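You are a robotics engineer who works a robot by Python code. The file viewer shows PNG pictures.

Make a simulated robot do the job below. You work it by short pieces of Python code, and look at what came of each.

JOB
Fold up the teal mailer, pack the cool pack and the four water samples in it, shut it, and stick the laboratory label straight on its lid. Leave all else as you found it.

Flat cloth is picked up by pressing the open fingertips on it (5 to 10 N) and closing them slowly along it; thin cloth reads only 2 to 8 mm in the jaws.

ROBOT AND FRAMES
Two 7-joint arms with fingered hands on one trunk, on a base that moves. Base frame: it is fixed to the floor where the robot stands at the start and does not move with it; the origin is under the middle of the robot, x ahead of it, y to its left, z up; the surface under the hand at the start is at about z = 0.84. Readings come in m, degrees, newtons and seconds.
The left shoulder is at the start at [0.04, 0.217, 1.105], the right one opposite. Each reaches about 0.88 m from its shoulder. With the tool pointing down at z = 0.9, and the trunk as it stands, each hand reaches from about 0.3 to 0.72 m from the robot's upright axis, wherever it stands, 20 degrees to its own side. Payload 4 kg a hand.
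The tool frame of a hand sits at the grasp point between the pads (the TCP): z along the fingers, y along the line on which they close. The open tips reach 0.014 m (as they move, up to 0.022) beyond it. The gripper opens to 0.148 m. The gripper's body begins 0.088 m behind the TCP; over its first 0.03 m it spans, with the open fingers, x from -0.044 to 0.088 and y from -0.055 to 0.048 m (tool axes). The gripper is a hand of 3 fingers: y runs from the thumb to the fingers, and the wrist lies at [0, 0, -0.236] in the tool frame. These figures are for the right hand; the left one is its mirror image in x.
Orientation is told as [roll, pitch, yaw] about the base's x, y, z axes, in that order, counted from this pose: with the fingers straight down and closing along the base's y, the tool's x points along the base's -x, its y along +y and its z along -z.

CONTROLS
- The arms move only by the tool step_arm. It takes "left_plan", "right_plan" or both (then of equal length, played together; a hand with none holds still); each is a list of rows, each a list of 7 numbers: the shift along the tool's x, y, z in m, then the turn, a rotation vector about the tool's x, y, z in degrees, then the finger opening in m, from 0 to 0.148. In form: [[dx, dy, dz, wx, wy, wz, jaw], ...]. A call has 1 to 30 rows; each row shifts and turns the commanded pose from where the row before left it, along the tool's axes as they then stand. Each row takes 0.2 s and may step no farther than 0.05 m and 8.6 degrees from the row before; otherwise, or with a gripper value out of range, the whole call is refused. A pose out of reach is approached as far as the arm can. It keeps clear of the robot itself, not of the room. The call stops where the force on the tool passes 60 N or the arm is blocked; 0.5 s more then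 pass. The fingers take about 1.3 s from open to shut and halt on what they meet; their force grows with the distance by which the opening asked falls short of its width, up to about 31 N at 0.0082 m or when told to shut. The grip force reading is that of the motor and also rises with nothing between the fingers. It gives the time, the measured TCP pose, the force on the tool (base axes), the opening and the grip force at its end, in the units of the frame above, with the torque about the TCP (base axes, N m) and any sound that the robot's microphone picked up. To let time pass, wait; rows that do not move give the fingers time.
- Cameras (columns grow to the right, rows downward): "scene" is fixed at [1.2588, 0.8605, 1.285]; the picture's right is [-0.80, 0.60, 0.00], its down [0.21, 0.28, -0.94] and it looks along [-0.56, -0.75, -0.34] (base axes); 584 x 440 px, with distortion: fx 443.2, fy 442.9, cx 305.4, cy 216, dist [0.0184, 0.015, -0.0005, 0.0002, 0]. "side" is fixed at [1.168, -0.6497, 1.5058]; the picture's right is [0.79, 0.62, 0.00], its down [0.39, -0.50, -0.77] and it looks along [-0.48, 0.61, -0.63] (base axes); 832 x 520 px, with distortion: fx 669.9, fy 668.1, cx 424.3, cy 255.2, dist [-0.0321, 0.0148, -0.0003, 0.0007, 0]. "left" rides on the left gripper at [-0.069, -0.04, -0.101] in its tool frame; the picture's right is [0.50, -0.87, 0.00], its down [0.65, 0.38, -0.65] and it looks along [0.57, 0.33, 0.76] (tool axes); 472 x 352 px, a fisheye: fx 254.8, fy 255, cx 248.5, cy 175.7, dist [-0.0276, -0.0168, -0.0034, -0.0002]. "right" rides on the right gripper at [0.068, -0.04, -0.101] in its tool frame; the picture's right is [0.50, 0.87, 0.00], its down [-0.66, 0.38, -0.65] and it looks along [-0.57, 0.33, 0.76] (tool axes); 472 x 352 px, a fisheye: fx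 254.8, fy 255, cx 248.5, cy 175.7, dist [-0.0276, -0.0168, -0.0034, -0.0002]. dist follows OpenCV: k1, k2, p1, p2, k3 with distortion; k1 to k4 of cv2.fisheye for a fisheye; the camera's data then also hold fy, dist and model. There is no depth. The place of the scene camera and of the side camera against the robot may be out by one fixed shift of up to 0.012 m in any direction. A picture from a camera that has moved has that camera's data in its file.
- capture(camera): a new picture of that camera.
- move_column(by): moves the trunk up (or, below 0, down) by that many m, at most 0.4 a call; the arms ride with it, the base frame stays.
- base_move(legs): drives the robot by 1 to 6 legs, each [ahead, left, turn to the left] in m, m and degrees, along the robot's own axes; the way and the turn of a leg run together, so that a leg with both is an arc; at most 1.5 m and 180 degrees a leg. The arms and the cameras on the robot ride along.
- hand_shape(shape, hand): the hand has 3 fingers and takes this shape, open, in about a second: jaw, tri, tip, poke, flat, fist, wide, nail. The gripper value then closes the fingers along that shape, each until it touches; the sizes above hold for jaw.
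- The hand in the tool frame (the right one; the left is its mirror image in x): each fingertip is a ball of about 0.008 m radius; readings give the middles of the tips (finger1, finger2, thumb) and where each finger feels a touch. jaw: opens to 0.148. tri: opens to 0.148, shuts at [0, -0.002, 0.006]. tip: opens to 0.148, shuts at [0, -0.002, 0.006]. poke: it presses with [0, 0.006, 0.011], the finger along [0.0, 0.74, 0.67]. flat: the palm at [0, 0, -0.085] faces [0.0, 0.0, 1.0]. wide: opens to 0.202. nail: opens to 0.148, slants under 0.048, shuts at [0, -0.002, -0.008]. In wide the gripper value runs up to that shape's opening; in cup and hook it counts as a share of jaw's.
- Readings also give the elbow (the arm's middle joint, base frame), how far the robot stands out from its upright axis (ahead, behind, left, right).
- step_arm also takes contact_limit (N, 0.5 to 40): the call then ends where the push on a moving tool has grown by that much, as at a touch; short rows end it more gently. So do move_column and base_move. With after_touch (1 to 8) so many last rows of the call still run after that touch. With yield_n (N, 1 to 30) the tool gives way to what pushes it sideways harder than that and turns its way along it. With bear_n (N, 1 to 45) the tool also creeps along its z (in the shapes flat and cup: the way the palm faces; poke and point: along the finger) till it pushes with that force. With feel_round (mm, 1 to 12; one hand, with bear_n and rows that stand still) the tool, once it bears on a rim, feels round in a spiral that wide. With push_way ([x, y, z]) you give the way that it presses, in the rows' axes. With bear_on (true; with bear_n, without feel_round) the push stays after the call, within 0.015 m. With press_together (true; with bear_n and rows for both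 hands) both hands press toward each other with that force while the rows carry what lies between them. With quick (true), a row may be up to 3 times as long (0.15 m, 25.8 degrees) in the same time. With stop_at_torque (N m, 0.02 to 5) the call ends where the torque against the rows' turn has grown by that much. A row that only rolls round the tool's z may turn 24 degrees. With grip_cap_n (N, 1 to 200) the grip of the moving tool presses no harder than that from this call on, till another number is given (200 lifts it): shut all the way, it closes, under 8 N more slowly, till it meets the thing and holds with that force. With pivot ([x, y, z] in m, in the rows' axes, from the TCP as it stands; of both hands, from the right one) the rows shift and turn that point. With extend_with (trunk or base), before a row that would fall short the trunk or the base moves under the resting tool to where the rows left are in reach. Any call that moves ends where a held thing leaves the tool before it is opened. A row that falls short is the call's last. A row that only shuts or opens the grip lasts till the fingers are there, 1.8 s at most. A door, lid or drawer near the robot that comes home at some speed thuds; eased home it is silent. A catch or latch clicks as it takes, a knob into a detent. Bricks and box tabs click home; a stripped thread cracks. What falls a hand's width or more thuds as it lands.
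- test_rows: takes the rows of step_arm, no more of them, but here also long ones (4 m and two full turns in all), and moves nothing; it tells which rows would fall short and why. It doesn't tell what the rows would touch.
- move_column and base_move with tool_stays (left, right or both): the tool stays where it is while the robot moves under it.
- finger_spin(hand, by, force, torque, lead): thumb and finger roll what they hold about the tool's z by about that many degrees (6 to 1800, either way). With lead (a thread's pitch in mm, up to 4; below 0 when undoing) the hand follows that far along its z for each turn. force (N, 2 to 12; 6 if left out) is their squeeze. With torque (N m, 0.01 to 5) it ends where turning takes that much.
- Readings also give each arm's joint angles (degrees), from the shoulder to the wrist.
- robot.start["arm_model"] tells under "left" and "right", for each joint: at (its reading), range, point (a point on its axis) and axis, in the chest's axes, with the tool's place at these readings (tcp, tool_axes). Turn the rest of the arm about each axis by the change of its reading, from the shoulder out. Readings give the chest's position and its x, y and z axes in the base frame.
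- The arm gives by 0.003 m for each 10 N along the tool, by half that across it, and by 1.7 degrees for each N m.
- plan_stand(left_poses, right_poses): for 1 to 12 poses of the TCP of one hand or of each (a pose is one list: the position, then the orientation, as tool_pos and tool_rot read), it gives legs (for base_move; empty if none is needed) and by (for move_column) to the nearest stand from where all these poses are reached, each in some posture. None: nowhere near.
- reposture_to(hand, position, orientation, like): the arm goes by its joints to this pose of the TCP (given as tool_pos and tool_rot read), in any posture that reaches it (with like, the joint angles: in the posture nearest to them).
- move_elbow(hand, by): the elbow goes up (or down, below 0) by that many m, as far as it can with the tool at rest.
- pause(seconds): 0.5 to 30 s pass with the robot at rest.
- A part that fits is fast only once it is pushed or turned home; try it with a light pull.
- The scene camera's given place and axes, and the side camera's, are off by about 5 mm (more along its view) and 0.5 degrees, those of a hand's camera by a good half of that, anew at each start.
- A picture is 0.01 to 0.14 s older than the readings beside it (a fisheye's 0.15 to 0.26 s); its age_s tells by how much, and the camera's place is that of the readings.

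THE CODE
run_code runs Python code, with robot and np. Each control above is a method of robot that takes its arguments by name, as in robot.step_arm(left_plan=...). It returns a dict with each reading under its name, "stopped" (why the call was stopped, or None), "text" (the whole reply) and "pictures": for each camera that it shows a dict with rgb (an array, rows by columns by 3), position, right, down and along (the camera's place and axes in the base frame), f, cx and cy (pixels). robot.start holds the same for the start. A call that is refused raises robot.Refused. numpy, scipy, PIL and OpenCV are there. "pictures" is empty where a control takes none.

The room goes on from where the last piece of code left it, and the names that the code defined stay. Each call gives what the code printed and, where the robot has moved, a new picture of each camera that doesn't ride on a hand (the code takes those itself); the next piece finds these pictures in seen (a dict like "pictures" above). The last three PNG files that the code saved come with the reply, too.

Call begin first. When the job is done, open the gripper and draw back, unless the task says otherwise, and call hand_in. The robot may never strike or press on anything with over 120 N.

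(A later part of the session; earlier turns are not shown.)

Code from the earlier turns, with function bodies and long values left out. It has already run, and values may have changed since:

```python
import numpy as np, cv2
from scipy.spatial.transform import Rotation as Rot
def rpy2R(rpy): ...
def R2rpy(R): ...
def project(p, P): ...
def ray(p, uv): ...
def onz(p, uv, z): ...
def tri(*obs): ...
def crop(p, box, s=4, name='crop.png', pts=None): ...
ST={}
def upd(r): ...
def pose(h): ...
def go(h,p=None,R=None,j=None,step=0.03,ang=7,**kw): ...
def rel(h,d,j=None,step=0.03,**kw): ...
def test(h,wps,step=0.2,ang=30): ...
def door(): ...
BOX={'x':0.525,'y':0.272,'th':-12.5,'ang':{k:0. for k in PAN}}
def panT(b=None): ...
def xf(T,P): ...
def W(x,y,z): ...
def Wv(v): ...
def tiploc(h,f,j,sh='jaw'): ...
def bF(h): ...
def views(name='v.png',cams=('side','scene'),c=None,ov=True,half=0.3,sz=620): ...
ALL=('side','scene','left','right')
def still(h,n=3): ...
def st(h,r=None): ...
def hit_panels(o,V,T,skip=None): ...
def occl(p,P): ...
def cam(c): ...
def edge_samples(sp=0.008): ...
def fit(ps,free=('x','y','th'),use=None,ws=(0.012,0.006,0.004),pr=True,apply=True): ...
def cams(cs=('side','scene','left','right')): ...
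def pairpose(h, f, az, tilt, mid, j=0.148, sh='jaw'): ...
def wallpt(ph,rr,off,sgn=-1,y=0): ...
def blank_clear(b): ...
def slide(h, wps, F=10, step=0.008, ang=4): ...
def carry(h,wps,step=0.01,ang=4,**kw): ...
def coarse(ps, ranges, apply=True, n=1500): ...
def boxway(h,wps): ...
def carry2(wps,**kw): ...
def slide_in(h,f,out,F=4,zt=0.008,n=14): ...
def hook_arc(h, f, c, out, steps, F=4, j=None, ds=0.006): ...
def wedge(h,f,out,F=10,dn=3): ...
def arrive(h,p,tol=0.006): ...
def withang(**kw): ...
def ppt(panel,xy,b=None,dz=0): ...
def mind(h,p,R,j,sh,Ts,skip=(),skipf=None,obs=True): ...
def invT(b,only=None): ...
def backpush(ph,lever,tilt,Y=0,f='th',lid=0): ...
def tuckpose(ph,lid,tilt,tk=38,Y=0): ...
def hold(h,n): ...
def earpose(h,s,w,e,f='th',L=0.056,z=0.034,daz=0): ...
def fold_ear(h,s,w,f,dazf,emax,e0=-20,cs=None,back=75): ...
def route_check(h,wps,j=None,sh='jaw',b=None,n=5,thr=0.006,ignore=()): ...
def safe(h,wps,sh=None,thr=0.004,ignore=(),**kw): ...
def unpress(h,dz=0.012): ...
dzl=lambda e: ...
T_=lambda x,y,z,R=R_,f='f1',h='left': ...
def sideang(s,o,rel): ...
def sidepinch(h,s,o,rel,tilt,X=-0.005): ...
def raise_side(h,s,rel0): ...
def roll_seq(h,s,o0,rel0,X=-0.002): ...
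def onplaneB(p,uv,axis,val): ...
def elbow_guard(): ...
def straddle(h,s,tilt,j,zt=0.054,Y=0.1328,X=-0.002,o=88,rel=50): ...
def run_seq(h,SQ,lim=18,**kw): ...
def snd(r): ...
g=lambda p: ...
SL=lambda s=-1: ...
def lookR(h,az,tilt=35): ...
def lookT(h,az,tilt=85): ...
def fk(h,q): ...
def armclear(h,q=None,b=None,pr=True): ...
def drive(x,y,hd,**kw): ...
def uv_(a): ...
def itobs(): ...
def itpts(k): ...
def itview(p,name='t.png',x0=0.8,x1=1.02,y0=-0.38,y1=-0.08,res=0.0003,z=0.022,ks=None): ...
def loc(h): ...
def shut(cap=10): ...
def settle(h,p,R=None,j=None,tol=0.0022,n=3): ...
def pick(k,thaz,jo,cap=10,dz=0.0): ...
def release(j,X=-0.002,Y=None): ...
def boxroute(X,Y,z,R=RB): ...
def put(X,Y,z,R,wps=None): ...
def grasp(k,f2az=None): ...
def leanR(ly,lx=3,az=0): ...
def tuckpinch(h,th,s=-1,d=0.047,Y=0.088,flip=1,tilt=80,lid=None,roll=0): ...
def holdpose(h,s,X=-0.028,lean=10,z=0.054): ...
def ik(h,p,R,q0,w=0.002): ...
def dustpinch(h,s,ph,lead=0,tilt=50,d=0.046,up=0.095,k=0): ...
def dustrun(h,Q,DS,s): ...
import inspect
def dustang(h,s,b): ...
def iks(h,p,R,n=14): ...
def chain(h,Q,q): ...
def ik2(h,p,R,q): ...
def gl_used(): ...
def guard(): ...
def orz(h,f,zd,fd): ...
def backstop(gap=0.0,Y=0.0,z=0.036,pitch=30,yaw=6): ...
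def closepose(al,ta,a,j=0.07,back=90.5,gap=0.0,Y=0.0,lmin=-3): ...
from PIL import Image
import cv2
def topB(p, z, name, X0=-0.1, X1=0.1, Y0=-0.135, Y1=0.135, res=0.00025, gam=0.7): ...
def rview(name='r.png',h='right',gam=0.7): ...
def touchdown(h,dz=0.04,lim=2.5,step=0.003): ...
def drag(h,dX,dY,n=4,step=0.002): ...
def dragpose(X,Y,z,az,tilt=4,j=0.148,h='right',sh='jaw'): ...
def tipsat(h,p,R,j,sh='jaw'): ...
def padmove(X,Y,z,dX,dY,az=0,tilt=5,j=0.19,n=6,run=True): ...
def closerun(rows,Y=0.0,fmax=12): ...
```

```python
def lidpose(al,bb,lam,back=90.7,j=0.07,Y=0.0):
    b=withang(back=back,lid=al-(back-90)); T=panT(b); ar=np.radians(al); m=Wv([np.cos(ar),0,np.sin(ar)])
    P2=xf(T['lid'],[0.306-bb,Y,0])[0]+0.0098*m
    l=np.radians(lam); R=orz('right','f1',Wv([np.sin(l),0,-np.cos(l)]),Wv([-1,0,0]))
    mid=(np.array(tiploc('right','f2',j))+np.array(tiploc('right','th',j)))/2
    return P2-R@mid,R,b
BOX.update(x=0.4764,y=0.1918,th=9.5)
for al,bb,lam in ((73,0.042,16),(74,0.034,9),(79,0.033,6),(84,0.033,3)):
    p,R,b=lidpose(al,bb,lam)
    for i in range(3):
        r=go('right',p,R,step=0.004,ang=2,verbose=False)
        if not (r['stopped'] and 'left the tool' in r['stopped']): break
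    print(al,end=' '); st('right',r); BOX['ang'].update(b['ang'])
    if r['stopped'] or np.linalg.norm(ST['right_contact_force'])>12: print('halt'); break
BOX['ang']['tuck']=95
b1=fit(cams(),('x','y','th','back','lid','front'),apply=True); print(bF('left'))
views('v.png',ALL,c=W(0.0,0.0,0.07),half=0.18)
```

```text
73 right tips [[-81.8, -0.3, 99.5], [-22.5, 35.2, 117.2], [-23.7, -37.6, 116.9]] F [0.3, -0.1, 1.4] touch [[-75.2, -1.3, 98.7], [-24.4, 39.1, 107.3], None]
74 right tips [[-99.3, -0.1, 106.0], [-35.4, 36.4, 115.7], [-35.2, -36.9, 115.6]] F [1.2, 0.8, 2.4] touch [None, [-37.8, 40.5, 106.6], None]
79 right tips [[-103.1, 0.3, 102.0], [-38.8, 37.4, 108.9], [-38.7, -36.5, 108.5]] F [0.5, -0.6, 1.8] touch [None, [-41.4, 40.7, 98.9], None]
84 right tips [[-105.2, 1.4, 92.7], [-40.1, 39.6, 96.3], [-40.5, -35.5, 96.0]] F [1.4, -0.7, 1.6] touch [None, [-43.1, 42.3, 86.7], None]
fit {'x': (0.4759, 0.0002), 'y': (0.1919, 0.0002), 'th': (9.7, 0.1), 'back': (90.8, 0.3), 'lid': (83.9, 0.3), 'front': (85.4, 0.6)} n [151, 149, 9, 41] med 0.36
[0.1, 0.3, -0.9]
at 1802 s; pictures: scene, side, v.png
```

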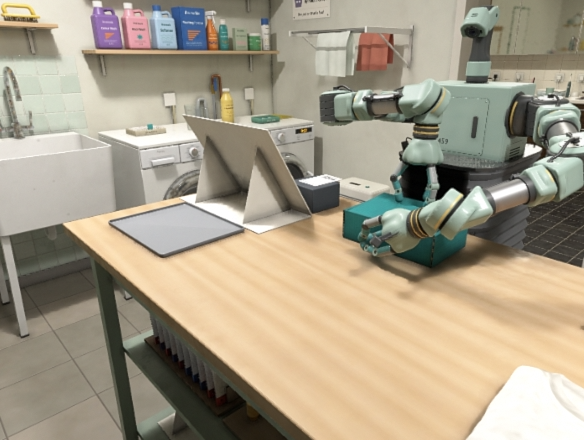

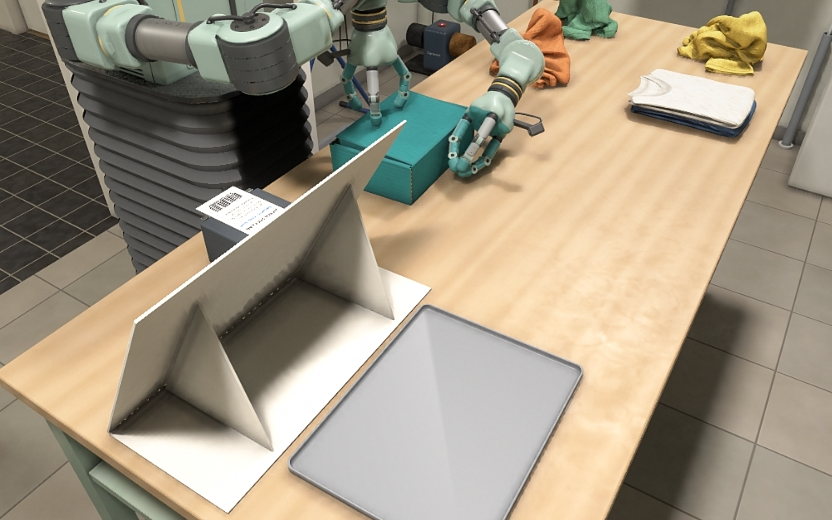

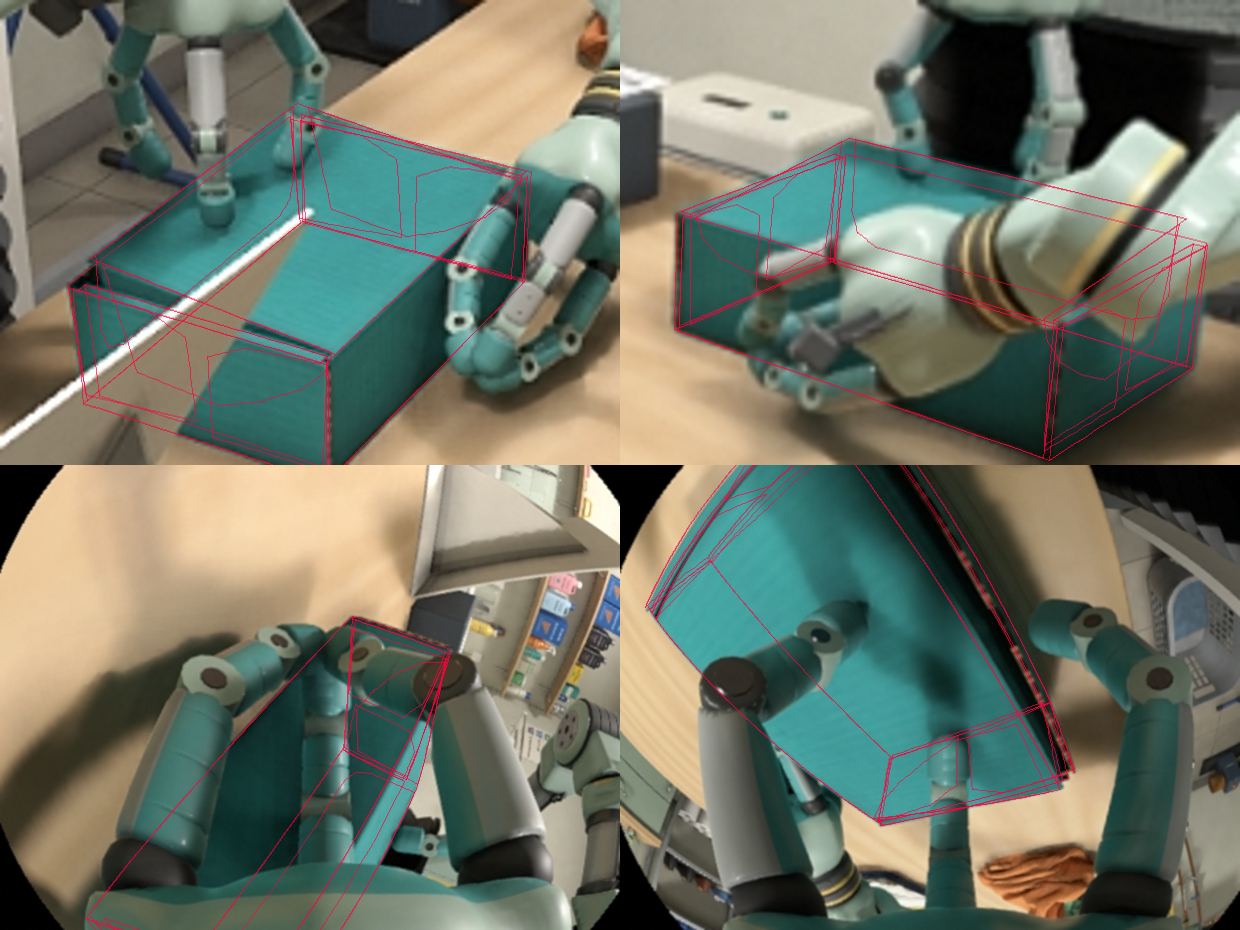

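```python
p,R,b=lidpose(88,0.033,1)
r=go('right',p,R,step=0.003,ang=2,verbose=False,contact_limit=6); st('right',r)
r=rel('right',[0,0,-0.012],step=0.0015,verbose=False,contact_limit=6); st('right',r)
BOX['ang']['lid']=90; BOX['ang']['tuck']=90
b1=fit(cams(),('x','y','th','back','lid','front'),apply=True); print(bF('left'))
views('v.png',ALL,c=W(0.0,0.0,0.07),half=0.18)
```

```text
right tips [[-107.5, 0.0, 87.0], [-41.8, 36.2, 88.7], [-43.0, -37.1, 88.3]] F [-0.5, -0.6, 0.4] touch [None, [-46.2, 39.9, 78.3], None]
STOP: stopped in row 8 (right hand): the force on the tool changed by as much as was asked; the commanded pose now l
right tips [[-104.9, -0.8, 79.8], [-41.4, 35.1, 81.9], [-40.2, -37.8, 81.2]] F [-0.9, -1.6, 2.8] touch [None, [-38.2, 35.2, 72.0], None]
fit {'x': (0.4762, 0.0003), 'y': (0.192, 0.0002), 'th': (9.5, 0.2), 'back': (91.6, 0.4), 'lid': (88.3, 0.4), 'front': (90.0, 0.5)} n [140, 120, 19, 45] med 0.45
[-0.4, 0.7, 0.1]
at 1813 s; pictures: scene, side, v.png
```

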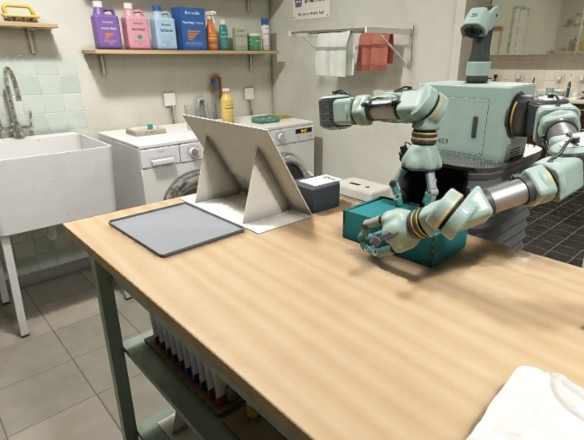

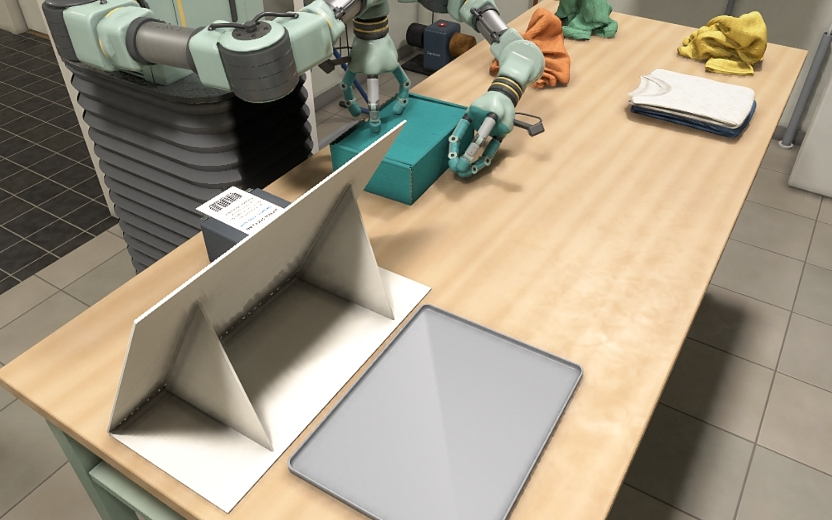

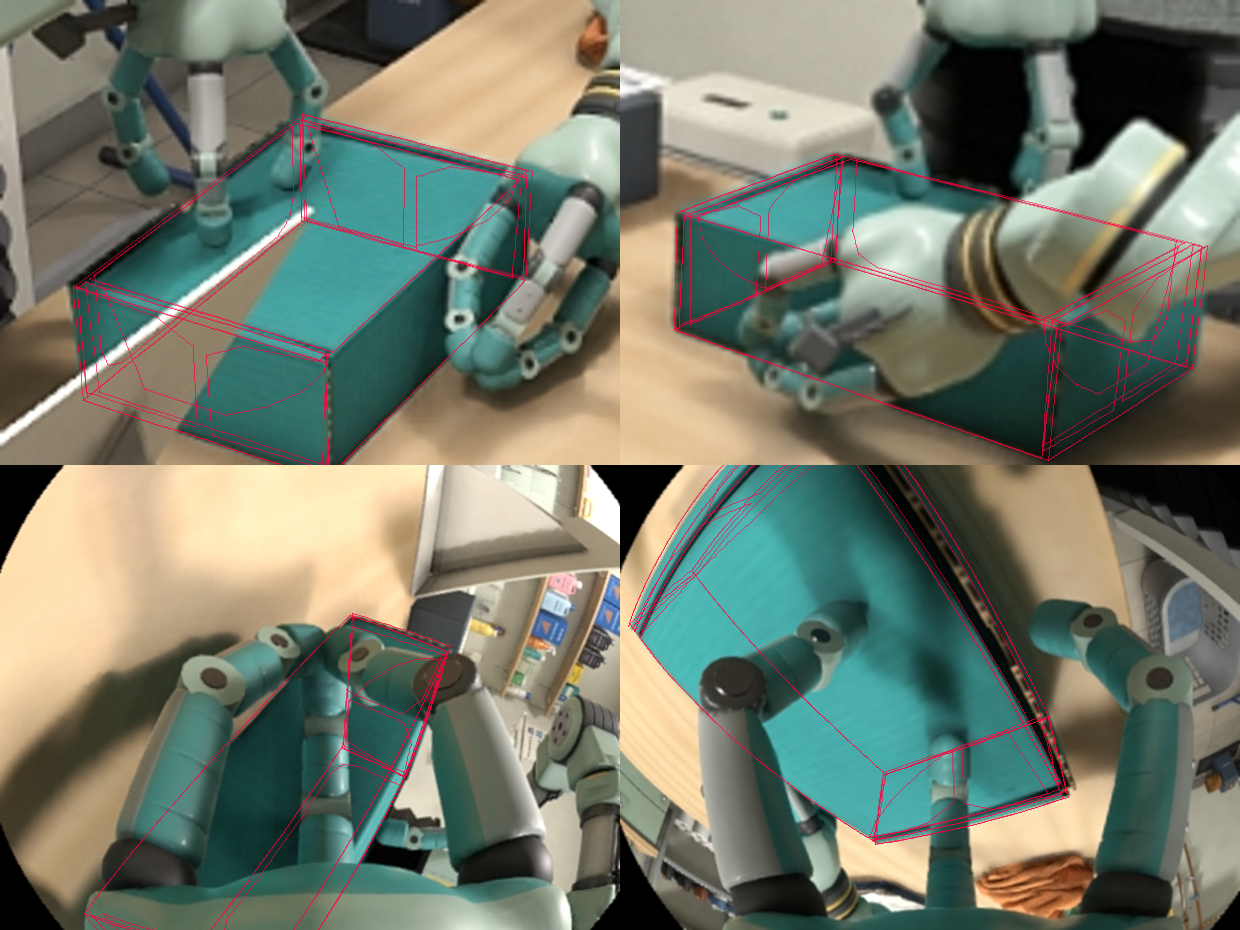

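```python
r=upd(robot.pause(seconds=6)); print(ST['right_contact_force'])
for i in range(4):
    r=rel('right',[0,0,0.004],step=0.002,verbose=False); st('right',r)
r=rel('right',[0,0,0.05],step=0.01,verbose=False); st('right',r)
pb2,Rb=backstop(0.02,Y=-0.018,z=0.045); r=go('left',pb2,Rb,step=0.005,verbose=False); st('left',r)
r=upd(robot.pause(seconds=3))
BOX['ang'].update(front=86,back=90,lid=89,tuck=90)
b1=fit(cams(),('x','y','th','back','lid','front'),apply=True)
views('v.png',ALL,c=W(0.0,0.0,0.07),half=0.18,ov=False)
```

```text
[-0.2, 1.0, 2.0]
right tips [[-106.5, -1.5, 84.5], [-41.3, 36.4, 85.2], [-41.6, -38.1, 85.7]] F [0.0, -0.3, 0.0] touch None
right tips [[-106.8, -0.5, 88.8], [-42.4, 36.8, 89.0], [-42.0, -37.1, 89.8]] F [-0.5, -0.2, -0.4] touch None
right tips [[-106.9, -2.3, 92.8], [-42.5, 35.0, 93.0], [-42.1, -39.0, 93.8]] F [0.3, -0.2, -0.3] touch None
right tips [[-105.6, -0.1, 95.6], [-41.2, 37.2, 95.9], [-40.8, -36.7, 96.8]] F [0.3, 0.7, -0.1] touch None
right tips [[-107.4, -1.4, 146.1], [-42.9, 35.9, 146.3], [-42.5, -38.1, 147.1]] F [-0.5, -0.2, -0.3] touch None
left tips [[148.9, -20.1, 37.5], [140.3, -22.5, 41.6], [149.2, -24.0, 47.0]] F [0.5, 0.1, -0.7] touch None
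fit {'x': (0.476, 0.0002), 'y': (0.193, 0.0002), 'th': (9.8, 0.1), 'back': (91.5, 0.2), 'lid': (88.8, 0.2), 'front': (92.0, 0.3)} n [189, 133, 40, 99] med 0.38
at 1838 s; pictures: scene, side, v.png
```

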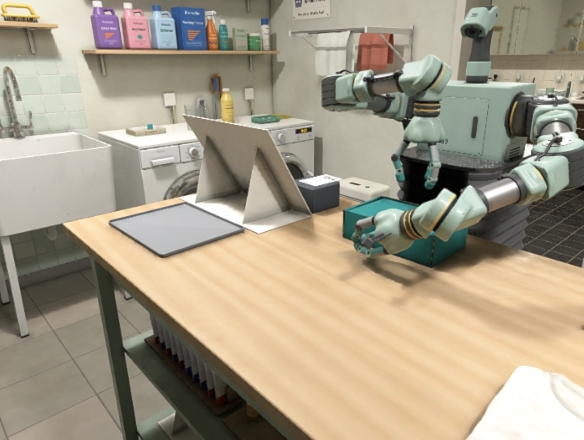

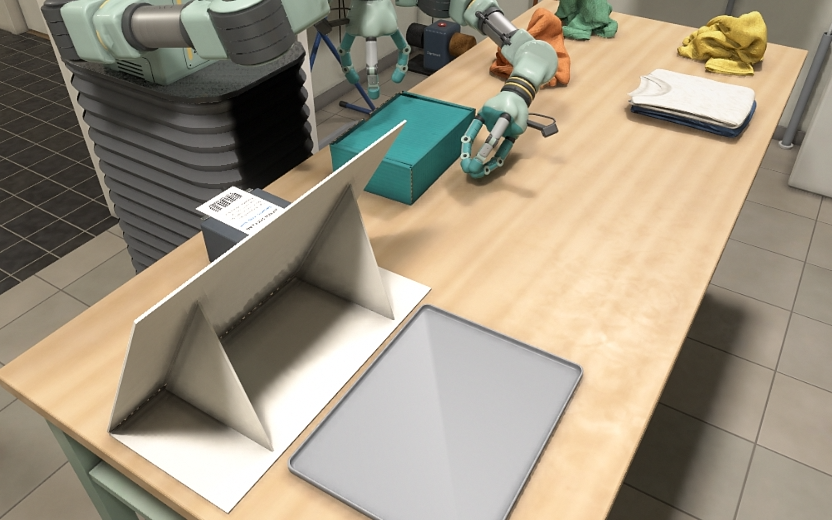

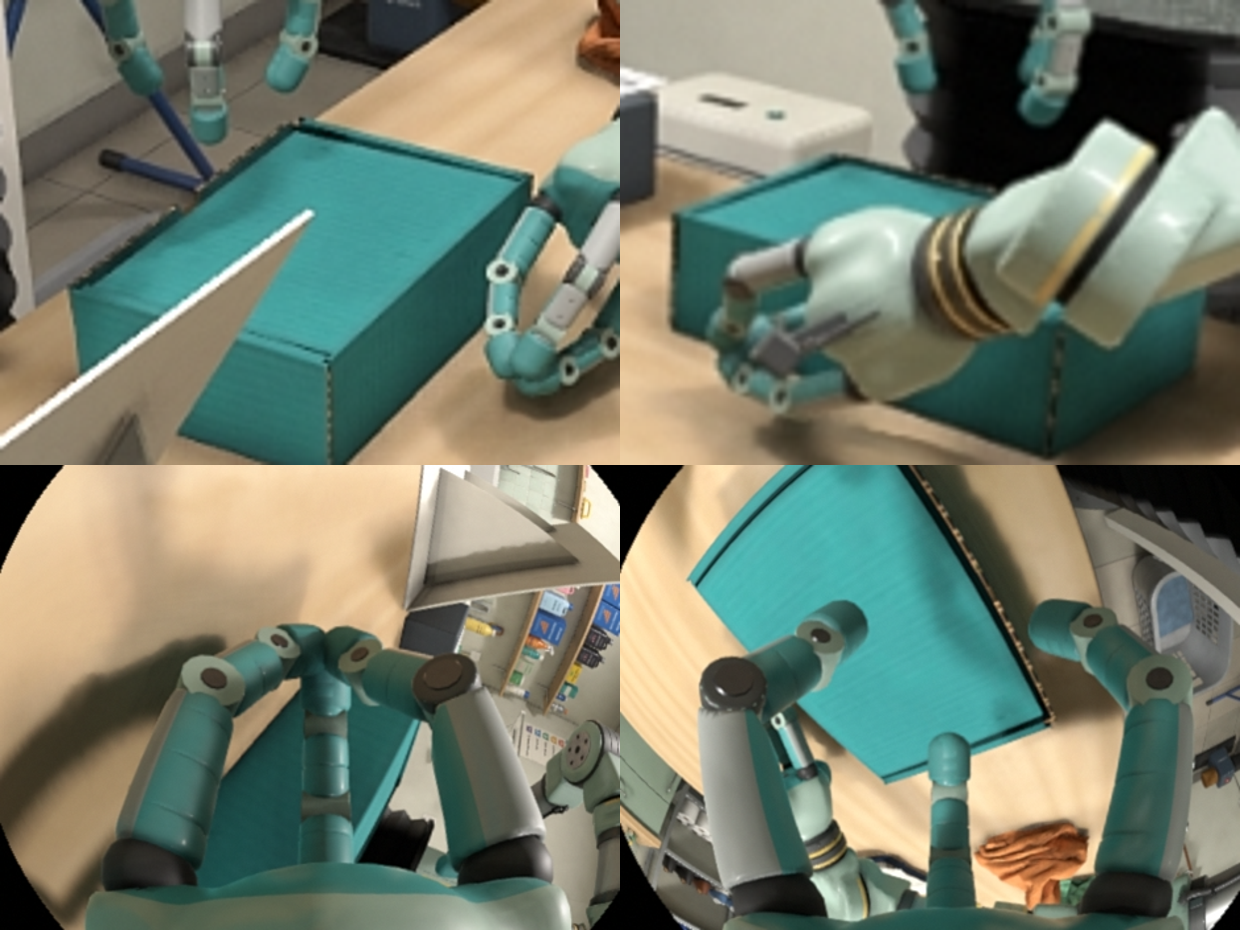

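```python
guard()
BOX.update(x=0.476,y=0.192,th=9.5); BOX['ang'].update(front=85.5,back=91,lid=90,tuck=90,dustL=90,dustR=91)
pL,RL=pose('left')
Rpk=rpy2R([0,0,60])
wl=[(pL+[-0.01,0.05,0.10],RL,0.0),(np.array([0.50,0.42,1.06]),RL,0.0),(np.array([0.46,0.45,1.08]),Rpk,0.0)]
test('left',[(w[0],w[1]) for w in wl]); safe('left',wl); armclear('left'); print(door(),ST['left_joint angles'])
pR,RR=pose('right')
Rv=rpy2R([0,-10,-20])
wr=[(pR+[0,-0.05,0.03],RR,0.12),(np.array([0.47,-0.10,1.02]),Rv,0.148)]
test('right',[(w[0],w[1]) for w in wr]); safe('right',wr); armclear('right')
pr=rview(); print(pr['position'])
```

```text
left test: every row is in reach
left fingertips at the last pose, as now bent (base frame): [[0.46, 0.454, 1.075], [0.455, 0.445, 1.075], [0.466, 0.445, 1.076]]
  route back:21(f2p) lid:21(f2p)
  arm left {}
0.14 [137.3, 45.7, -126.0, 88.8, -96.4, 112.6, -41.1]
right test: every row is in reach
right fingertips at the last pose, as now bent (base frame): [[0.445, -0.068, 1.007], [0.514, -0.093, 1.02], [0.458, -0.14, 1.013]]
  route 
  arm right {}
[ 0.3805 -0.1104  1.1034]
at 1850 s; pictures: scene, side, r.png
```

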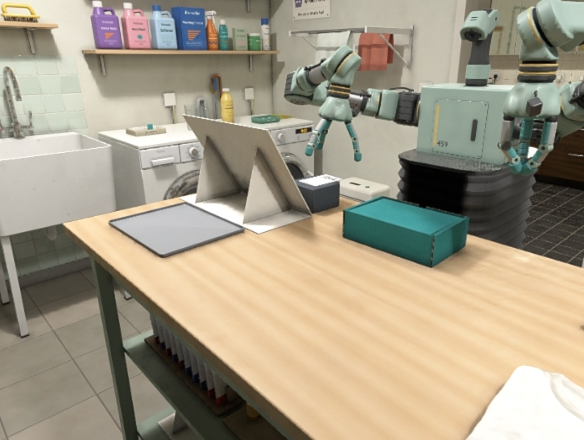

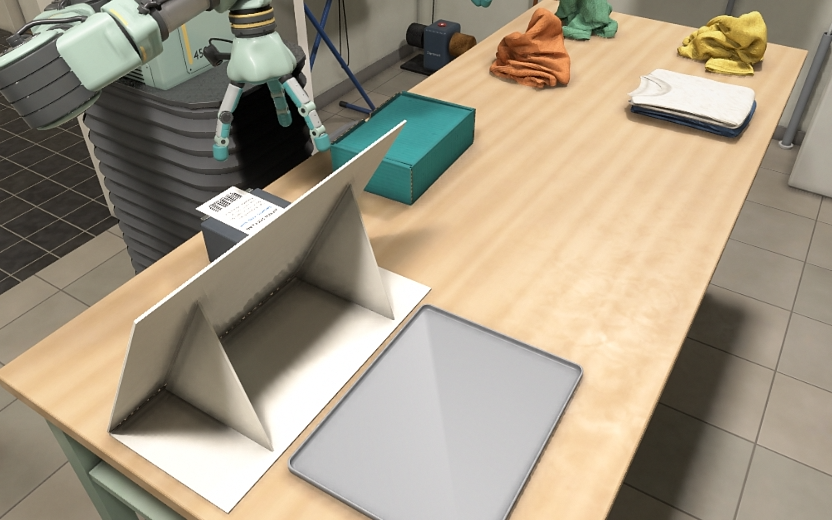

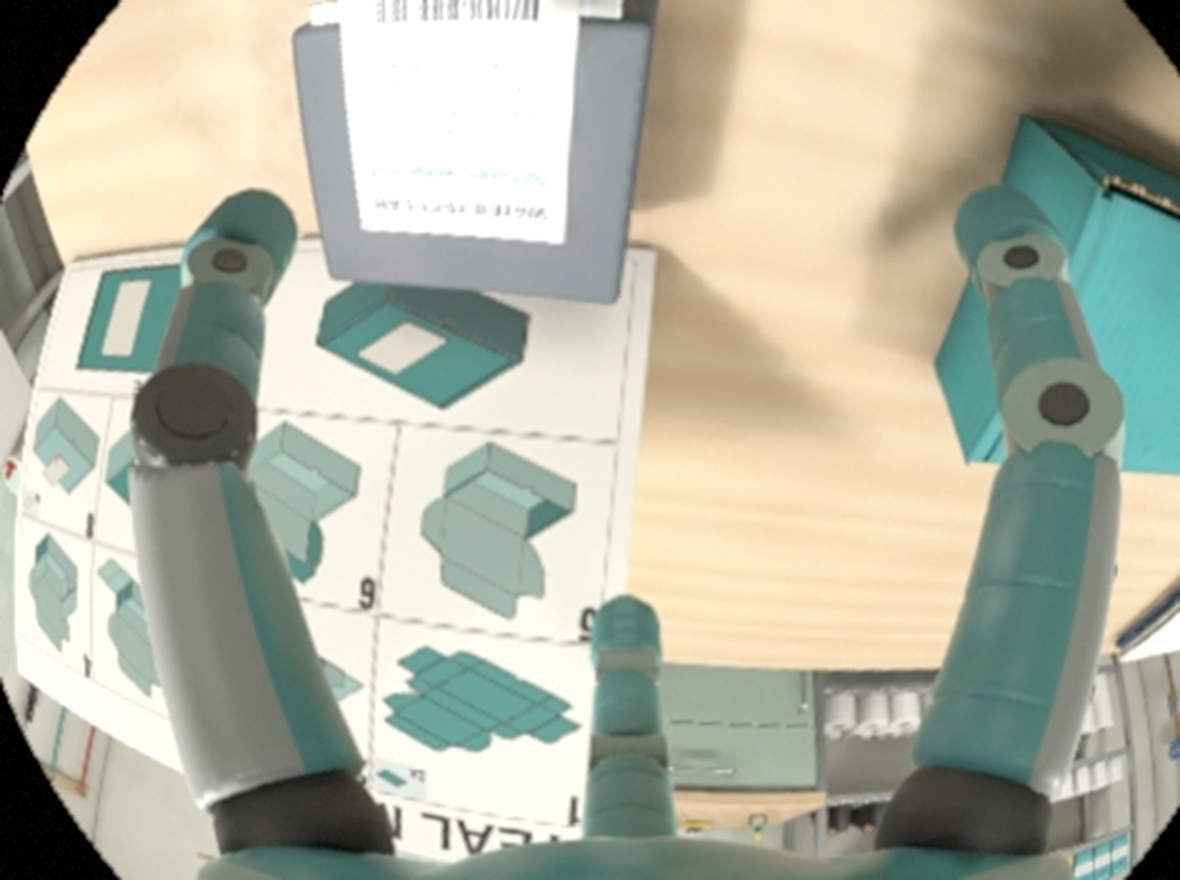

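```python
Rv=rpy2R([0,-12,-23])
safe('right',[(np.array([0.50,-0.33,1.0]),Rv,0.148)]); armclear('right')
ps1=cam('right')
def rect(p,o,ex,ey_,w,h,res,name,gam=1.0):
    uu,vv=np.meshgrid(np.arange(0,w,res),np.arange(h,0,-res)); P=o+uu.reshape(-1,1)*ex+vv.reshape(-1,1)*ey_
    uv=np.asarray(project(p,P)).reshape(uu.shape+(2,)).astype(np.float32)
    im=cv2.remap((255*(p['rgb']/255.)**gam).astype(np.uint8),uv[...,0],uv[...,1],cv2.INTER_CUBIC)
    if name: Image.fromarray(im).save(name)
    return im
o_=np.array([0.544,-0.088,0.842]); ex_=np.array([0.054,-0.412,0]); ex_/=np.linalg.norm(ex_); ey_=np.array([0.692,-0.068,1.10])-o_; ey_-=ex_*(ey_@ex_); ey_/=np.linalg.norm(ey_)
_=rect(ps1,o_,ex_,ey_,0.42,0.2,0.00035,'s1.png',gam=1.3)
safe('right',[(np.array([0.43,-0.17,1.02]),rpy2R([0,3,-23]),0.148)]); armclear('right')
pl1=rview('r.png',gam=1.6); print(pl1['position'])
```

```text
route 
  arm right {}
  route 
  arm right {}
[ 0.3543 -0.1831  1.1201]
at 1858 s; pictures: scene, side, s1.png, r.png
```

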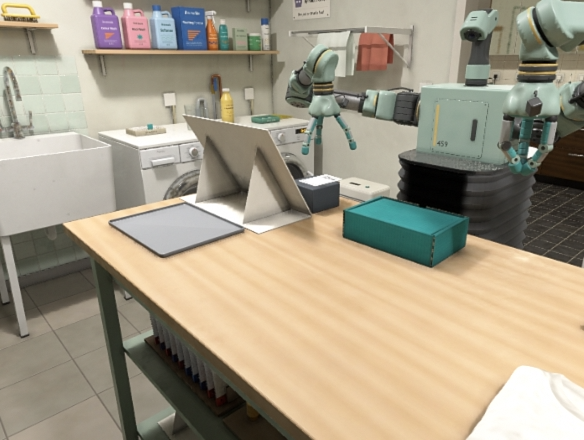

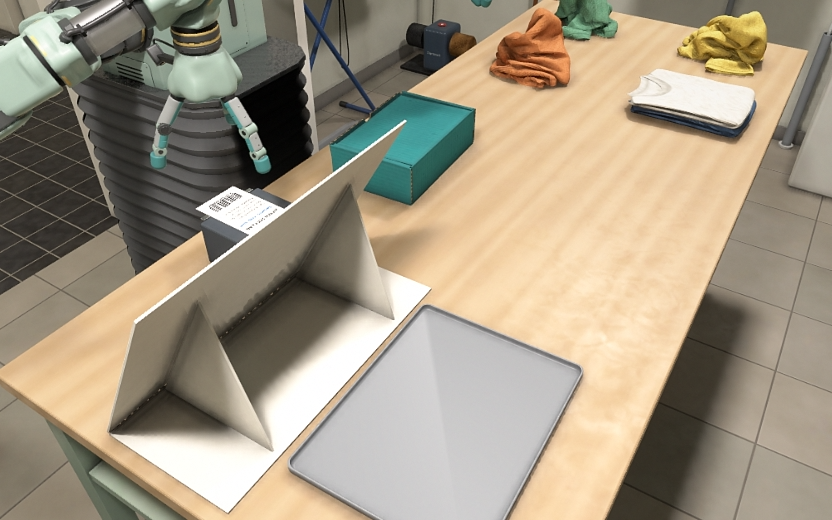

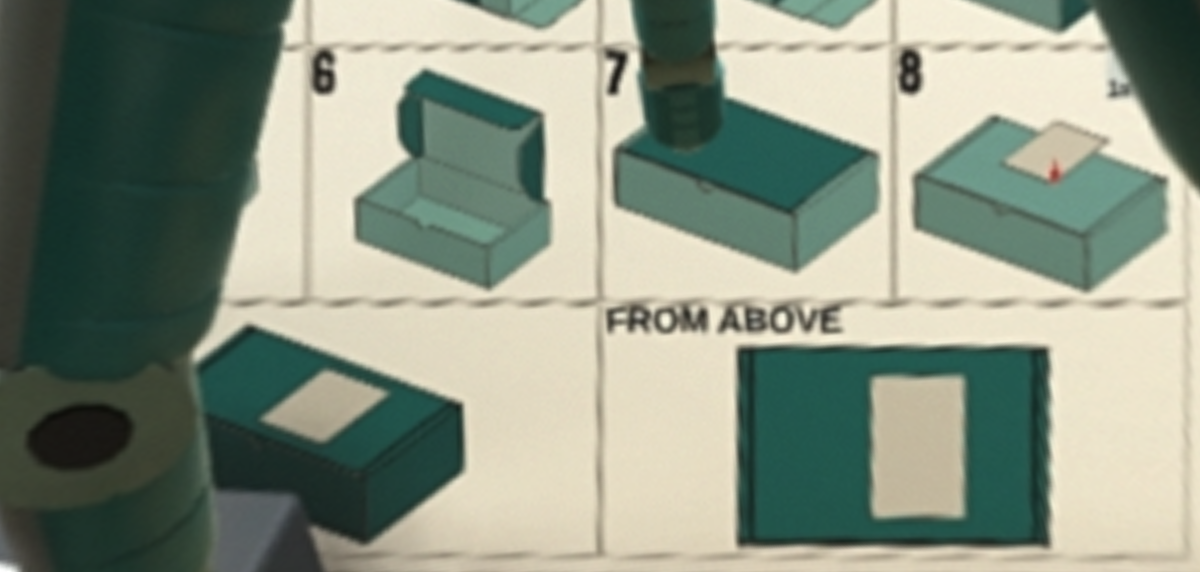

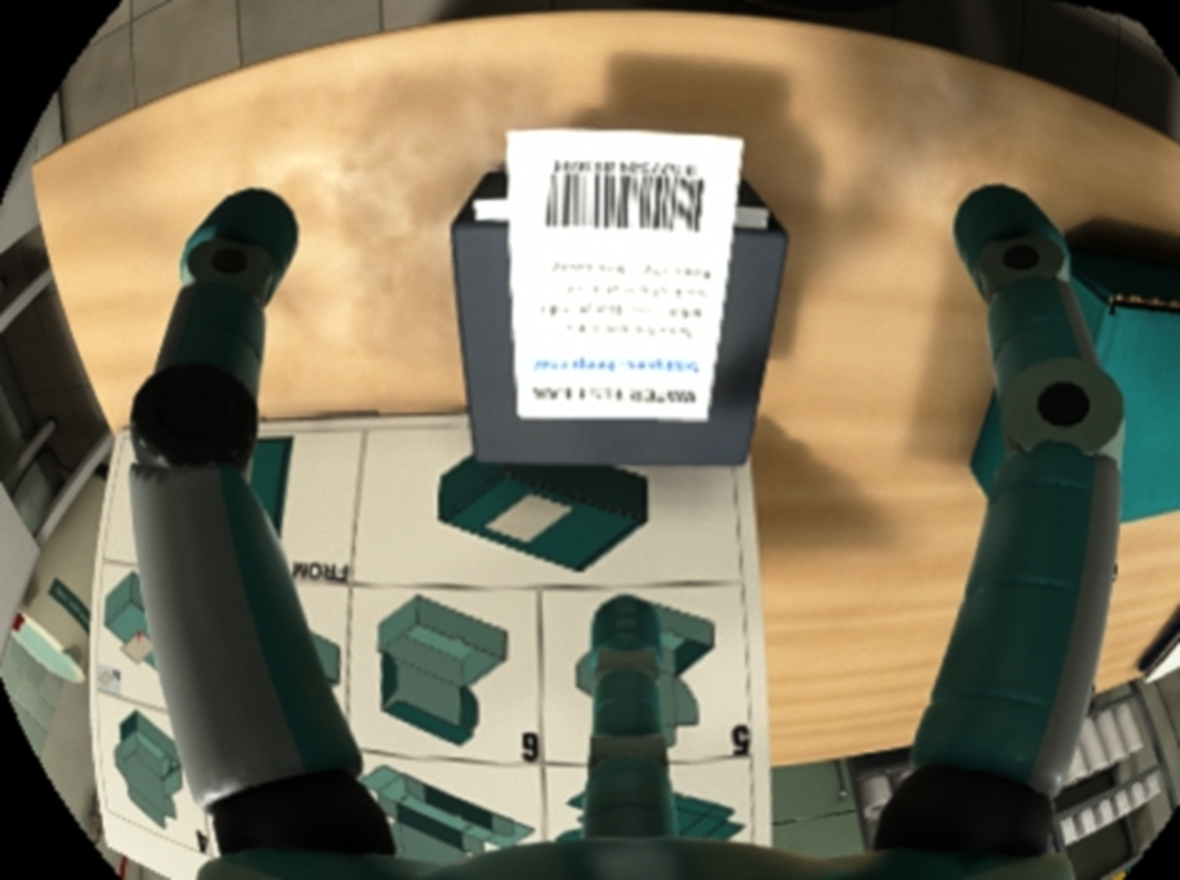

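```python
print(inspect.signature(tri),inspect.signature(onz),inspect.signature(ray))
def px(u,v,s=2.5): return ((u+0.5)/s-0.5,(v+0.5)/s-0.5)
cs1=[px(508,131),px(743,139),px(708,420),px(518,417)]
for z_ in (0.908,0.912,0.916):
    C_=np.array([np.ravel(onz(pl1,c_,z_)) for c_ in cs1]); print(z_,np.round(C_,4).tolist(),np.round([np.linalg.norm(C_[i]-C_[(i+1)%4]) for i in range(4)],4))
for a_,b_ in ((cs1[2],px(564,243)),(cs1[3],px(360,231))):
    try: print(tri([pl1,pr],[a_,b_]))
    except Exception as e: print('tri',e)
for c_ in (px(475,200),px(770,209),px(478,218),px(768,227),px(455,226),px(787,236)): print(np.round(np.ravel(onz(pl1,c_,0.907)),4))
sd=cam('side'); crop(sd,(180,170,310,260),8,'crop.png'); print(ST['stands out'])
```

```text
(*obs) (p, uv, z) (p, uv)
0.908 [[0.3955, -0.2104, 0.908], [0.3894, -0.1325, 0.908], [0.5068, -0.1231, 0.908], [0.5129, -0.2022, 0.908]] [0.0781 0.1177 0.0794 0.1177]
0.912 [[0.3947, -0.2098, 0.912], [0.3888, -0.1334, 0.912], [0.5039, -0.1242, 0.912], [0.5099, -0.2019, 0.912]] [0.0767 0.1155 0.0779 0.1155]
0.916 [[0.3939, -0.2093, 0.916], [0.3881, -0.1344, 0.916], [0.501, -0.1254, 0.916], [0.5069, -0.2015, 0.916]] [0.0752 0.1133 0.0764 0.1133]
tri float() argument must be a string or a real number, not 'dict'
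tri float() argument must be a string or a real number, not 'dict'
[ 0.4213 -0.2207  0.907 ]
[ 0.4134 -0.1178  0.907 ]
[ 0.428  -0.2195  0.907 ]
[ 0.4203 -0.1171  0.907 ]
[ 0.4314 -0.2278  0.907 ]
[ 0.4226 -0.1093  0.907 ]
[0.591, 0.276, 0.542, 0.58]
at 1860 s; pictures: crop.png
```

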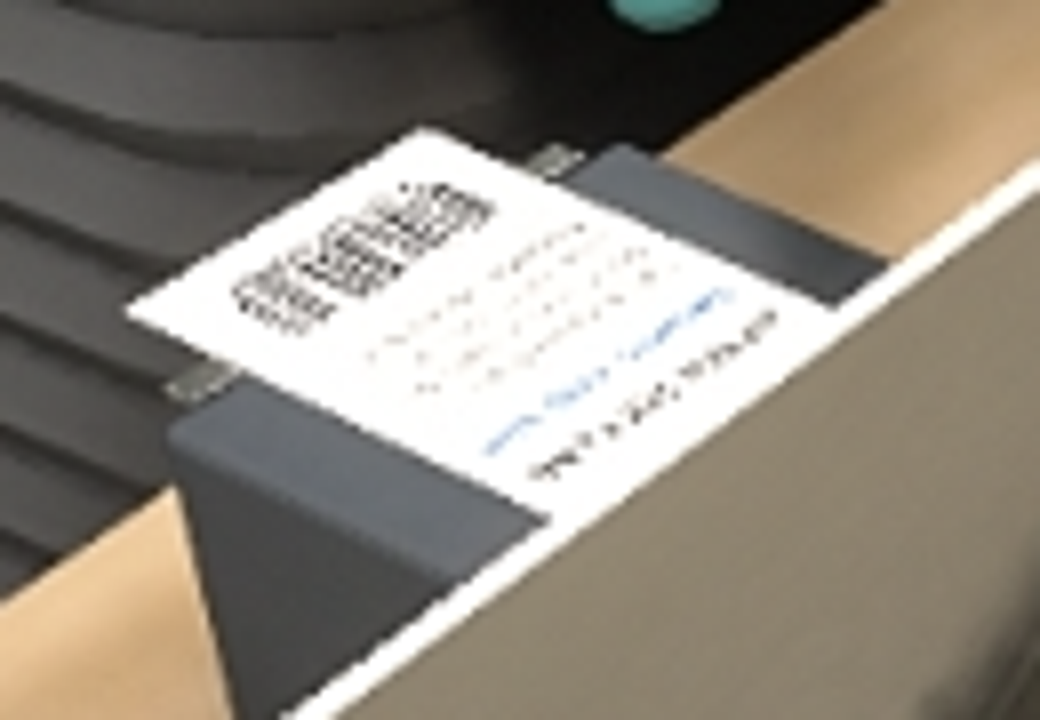

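```python
def sp(u,v): return (180+(u+0.5)/8-0.5,170+(v+0.5)/8-0.5)
print(tri((pl1,cs1[0]),(sd,sp(123,312)))); print(tri((pl1,cs1[1]),(sd,sp(424,125))))
print(tri((pl1,cs1[2]),(pr,px(564,243)))); print(tri((pl1,cs1[3]),(pr,px(360,231))))
LAB=dict(n=np.array([0.3918,-0.1716,0.912]),az=4.35,L=0.115,w=0.077)
def labframe(n,az,pitch=0):
    T=np.eye(4); T[:3,:3]=Rot.from_euler('ZY',[az,pitch],degrees=True).as_matrix(); T[:3,3]=n; return T
def labgrip(T,yaw=25,depth=0.0125,side=0.0):
    Rl=T[:3,:3]; zd=Rl@[np.cos(np.radians(yaw)),np.sin(np.radians(yaw)),0]
    R=orz('right','f2',zd,-Rl[:,2]); return xf(T,[depth,side,0.0015])[0]-zd*0.006,R
TLAB=labframe(LAB['n'],LAB['az'])
for yaw in (0,20,35,50):
    p,R=labgrip(TLAB,yaw); print('yaw',yaw,np.round(p,3),np.round(R2rpy(R)),np.round(p-0.236*R[:,2],3))
    for dz in (0,0.1,0.2): print('   dz',dz,iks('right',p-R[:,2]*0.03-[0,0,dz],R,10)[:2])
```

```text
(array([ 0.3945, -0.2094,  0.9137]), [0.33863908687393257, 0.2028188847195279])
(array([ 0.3887, -0.1333,  0.9144]), [0.887395105156912, 0.47080451696067355])
(array([ 0.5009, -0.1255,  0.9167]), [0.29179954553590587, 0.3398698796733078])
(array([ 0.5058, -0.2013,  0.9185]), [0.6521835874122073, 0.6920822428772112])
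yaw 0 [ 0.398 -0.171  0.914] [-90.  60.  94.] [ 0.163 -0.189  0.914]
   dz 0 []
   dz 0.1 [(6.0, [28, 59, -115, 138, 53, 130, -1]), (6.0, [27, 60, -113, 138, -34, -129, -88])]
   dz 0.2 [(28.0, [3, 54, -86, 116, -50, -106, -90]), (28.0, [-26, 45, -44, 116, 66, 72, 37])]
yaw 20 [ 0.399 -0.173  0.914] [-90.  60. 114.] [ 0.184 -0.27   0.914]
   dz 0 []
   dz 0.1 [(12.0, [12, 77, -92, 132, 64, 84, 42]), (12.0, [7, 76, -86, 132, -68, -82, -90])]
   dz 0.2 [(33.0, [19, 64, -104, 111, -65, -94, -76]), (33.0, [13, 65, -96, 111, 58, 90, 49])]
yaw 35 [ 0.4   -0.174  0.914] [-90.  60. 129.] [ 0.217 -0.324  0.914]
   dz 0 [(5.0, [-10, 98, -60, 139, 60, 69, 68]), (5.0, [-21, 7, 51, 139, 123, -82, 95])]
   dz 0.1 [(20.0, [41, 82, -118, 124, 54, 74, 67]), (20.0, [39, 82, -116, 124, 54, 73, 68])]
   dz 0.2 [(40.0, [22, 69, -104, 104, 48, 81, 70]), (35.0, [-31, 58, -27, 104, 26, 48, 103])]
yaw 50 [ 0.401 -0.176  0.914] [-90.  60. 144.] [ 0.263 -0.367  0.914]
   dz 0 [(16.0, [12, 99, -72, 128, 39, 58, 103]), (16.0, [-15, 102, -49, 128, -103, -66, -49])]
   dz 0.1 [(31.0, [21, 85, -87, 113, -113, -63, -47]), (31.0, [11, 85, -77, 113, 33, 62, 100])]
   dz 0.2 [(50.0, [18, 71, -90, 94, -112, -72, -43]), (50.0, [16, 71, -87, 94, -114, -71, -43])]
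at 1860 s; pictures: none, as the robot has not moved
```

```python
guard()
LAB['n'][2]=0.9142; LAB['n'][:2]=[0.3916,-0.1714]
Rp=orz('right','f1',[0,0,-1.],Wv([-1,0,0])); jp=0.12
mid=(np.array(tiploc('right','f2',jp))+np.array(tiploc('right','th',jp)))/2
def pushpose(X,z=0.04): return W(X,0.0,z)-Rp@mid
p1=pushpose(-0.108)
wr=[(np.array([0.40,0.05,1.03]),Rp,jp),(p1+[0,0,0.07],Rp,jp),(p1,Rp,jp)]
test('right',[(w[0],w[1]) for w in wr]+[(pushpose(-0.005),Rp)])
safe('right',wr); st('right'); armclear('right')
r=go('right',pushpose(-0.075),Rp,step=0.003,verbose=False,contact_limit=6); st('right',r)
views('v.png',ALL,c=W(0.0,0.0,0.07),half=0.18,ov=False)
```

```text
right test: every row is in reach
right fingertips at the last pose, as now bent (base frame): [[0.357, 0.173, 0.881], [0.466, 0.264, 0.881], [0.49, 0.124, 0.881]]
  route front:10(thm) lid:19(thm) tuck:19(thm)
right tips [[-209.5, 0.6, 40.2], [-107.7, 60.1, 40.6], [-107.6, -58.8, 41.0]] F [-1.0, 0.2, -0.3] touch None
  arm right {}
right tips [[-177.2, 0.6, 39.7], [-75.0, 59.3, 40.1], [-75.7, -59.6, 39.7]] F [-1.7, 0.1, -0.5] touch [None, [-64.0, 61.7, 72.9], [-64.9, -59.9, 74.8]]
at 1872 s; pictures: scene, side, v.png
```

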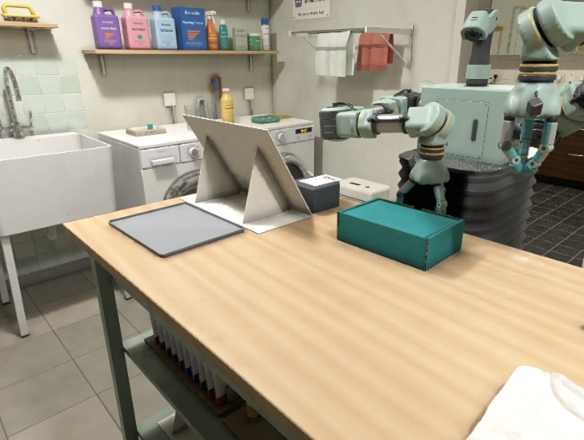

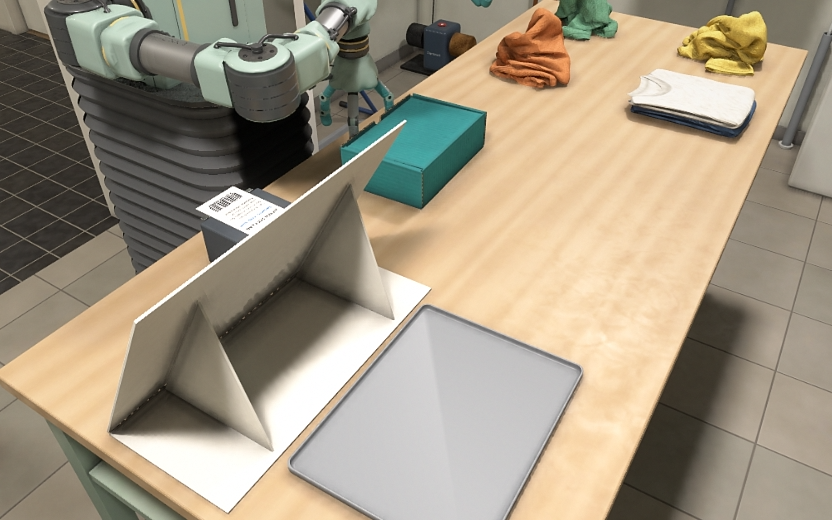

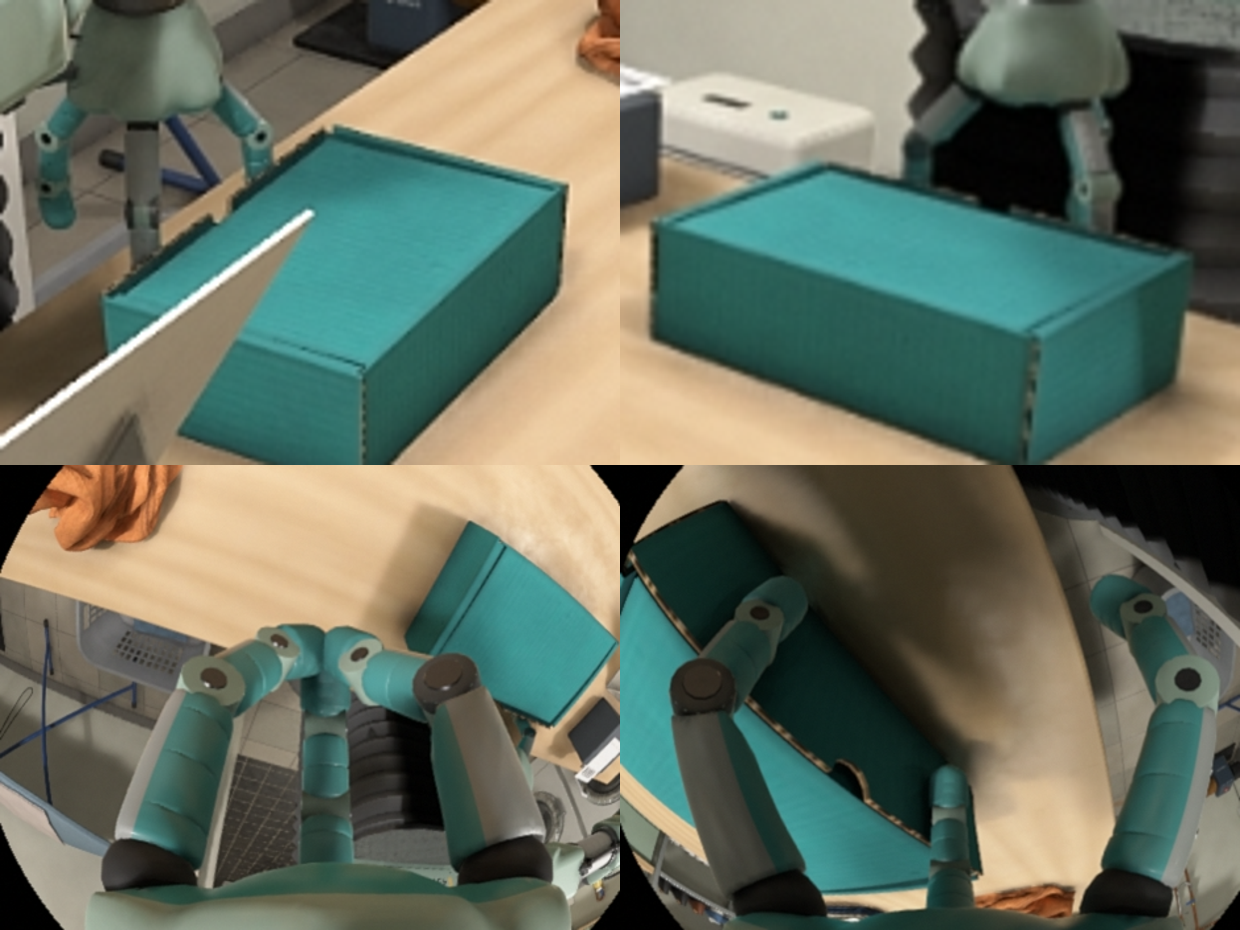

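```python
r=go('right',pushpose(-0.012),Rp,step=0.004,verbose=False,contact_limit=6); st('right',r)
r=go('right',pushpose(-0.03),Rp,step=0.005,verbose=False); st('right',r)
r=go('right',pushpose(-0.03,0.15),Rp,step=0.015,verbose=False); st('right',r)
c_=W(0.084,0,0); BOX.update(x=c_[0],y=c_[1]); BOX['ang'].update(front=88,back=91,lid=90.7,tuck=90)
b1=fit(cams(),('x','y','th'),apply=True)
views('v.png',ALL,c=W(0.0,0.0,0.07),half=0.18)
pr=cam('right'); _=topB(pr,0.073,'t1.png',X0=-0.11,X1=0.11,Y0=-0.15,Y1=0.15)
```

```text
right tips [[-114.4, -0.8, 40.3], [-13.1, 57.9, 41.3], [-12.5, -60.2, 41.2]] F [-2.3, -0.3, 1.0] touch [None, [-3.0, 61.8, 74.5], [-2.6, -60.2, 75.4]]
right tips [[-132.6, 0.9, 39.3], [-30.3, 59.0, 39.9], [-31.2, -59.4, 39.4]] F [0.5, 0.6, 0.6] touch None
right tips [[-130.2, -1.0, 149.1], [-28.6, 58.1, 149.7], [-28.2, -60.3, 149.2]] F [0.1, 1.8, 0.0] touch None
fit {'x': (0.5592, 0.0001), 'y': (0.2072, 0.0001), 'th': (9.7, 0.1)} n [194, 222, 166, 116] med 0.51
at 1887 s; pictures: scene, side, v.png, t1.png
```

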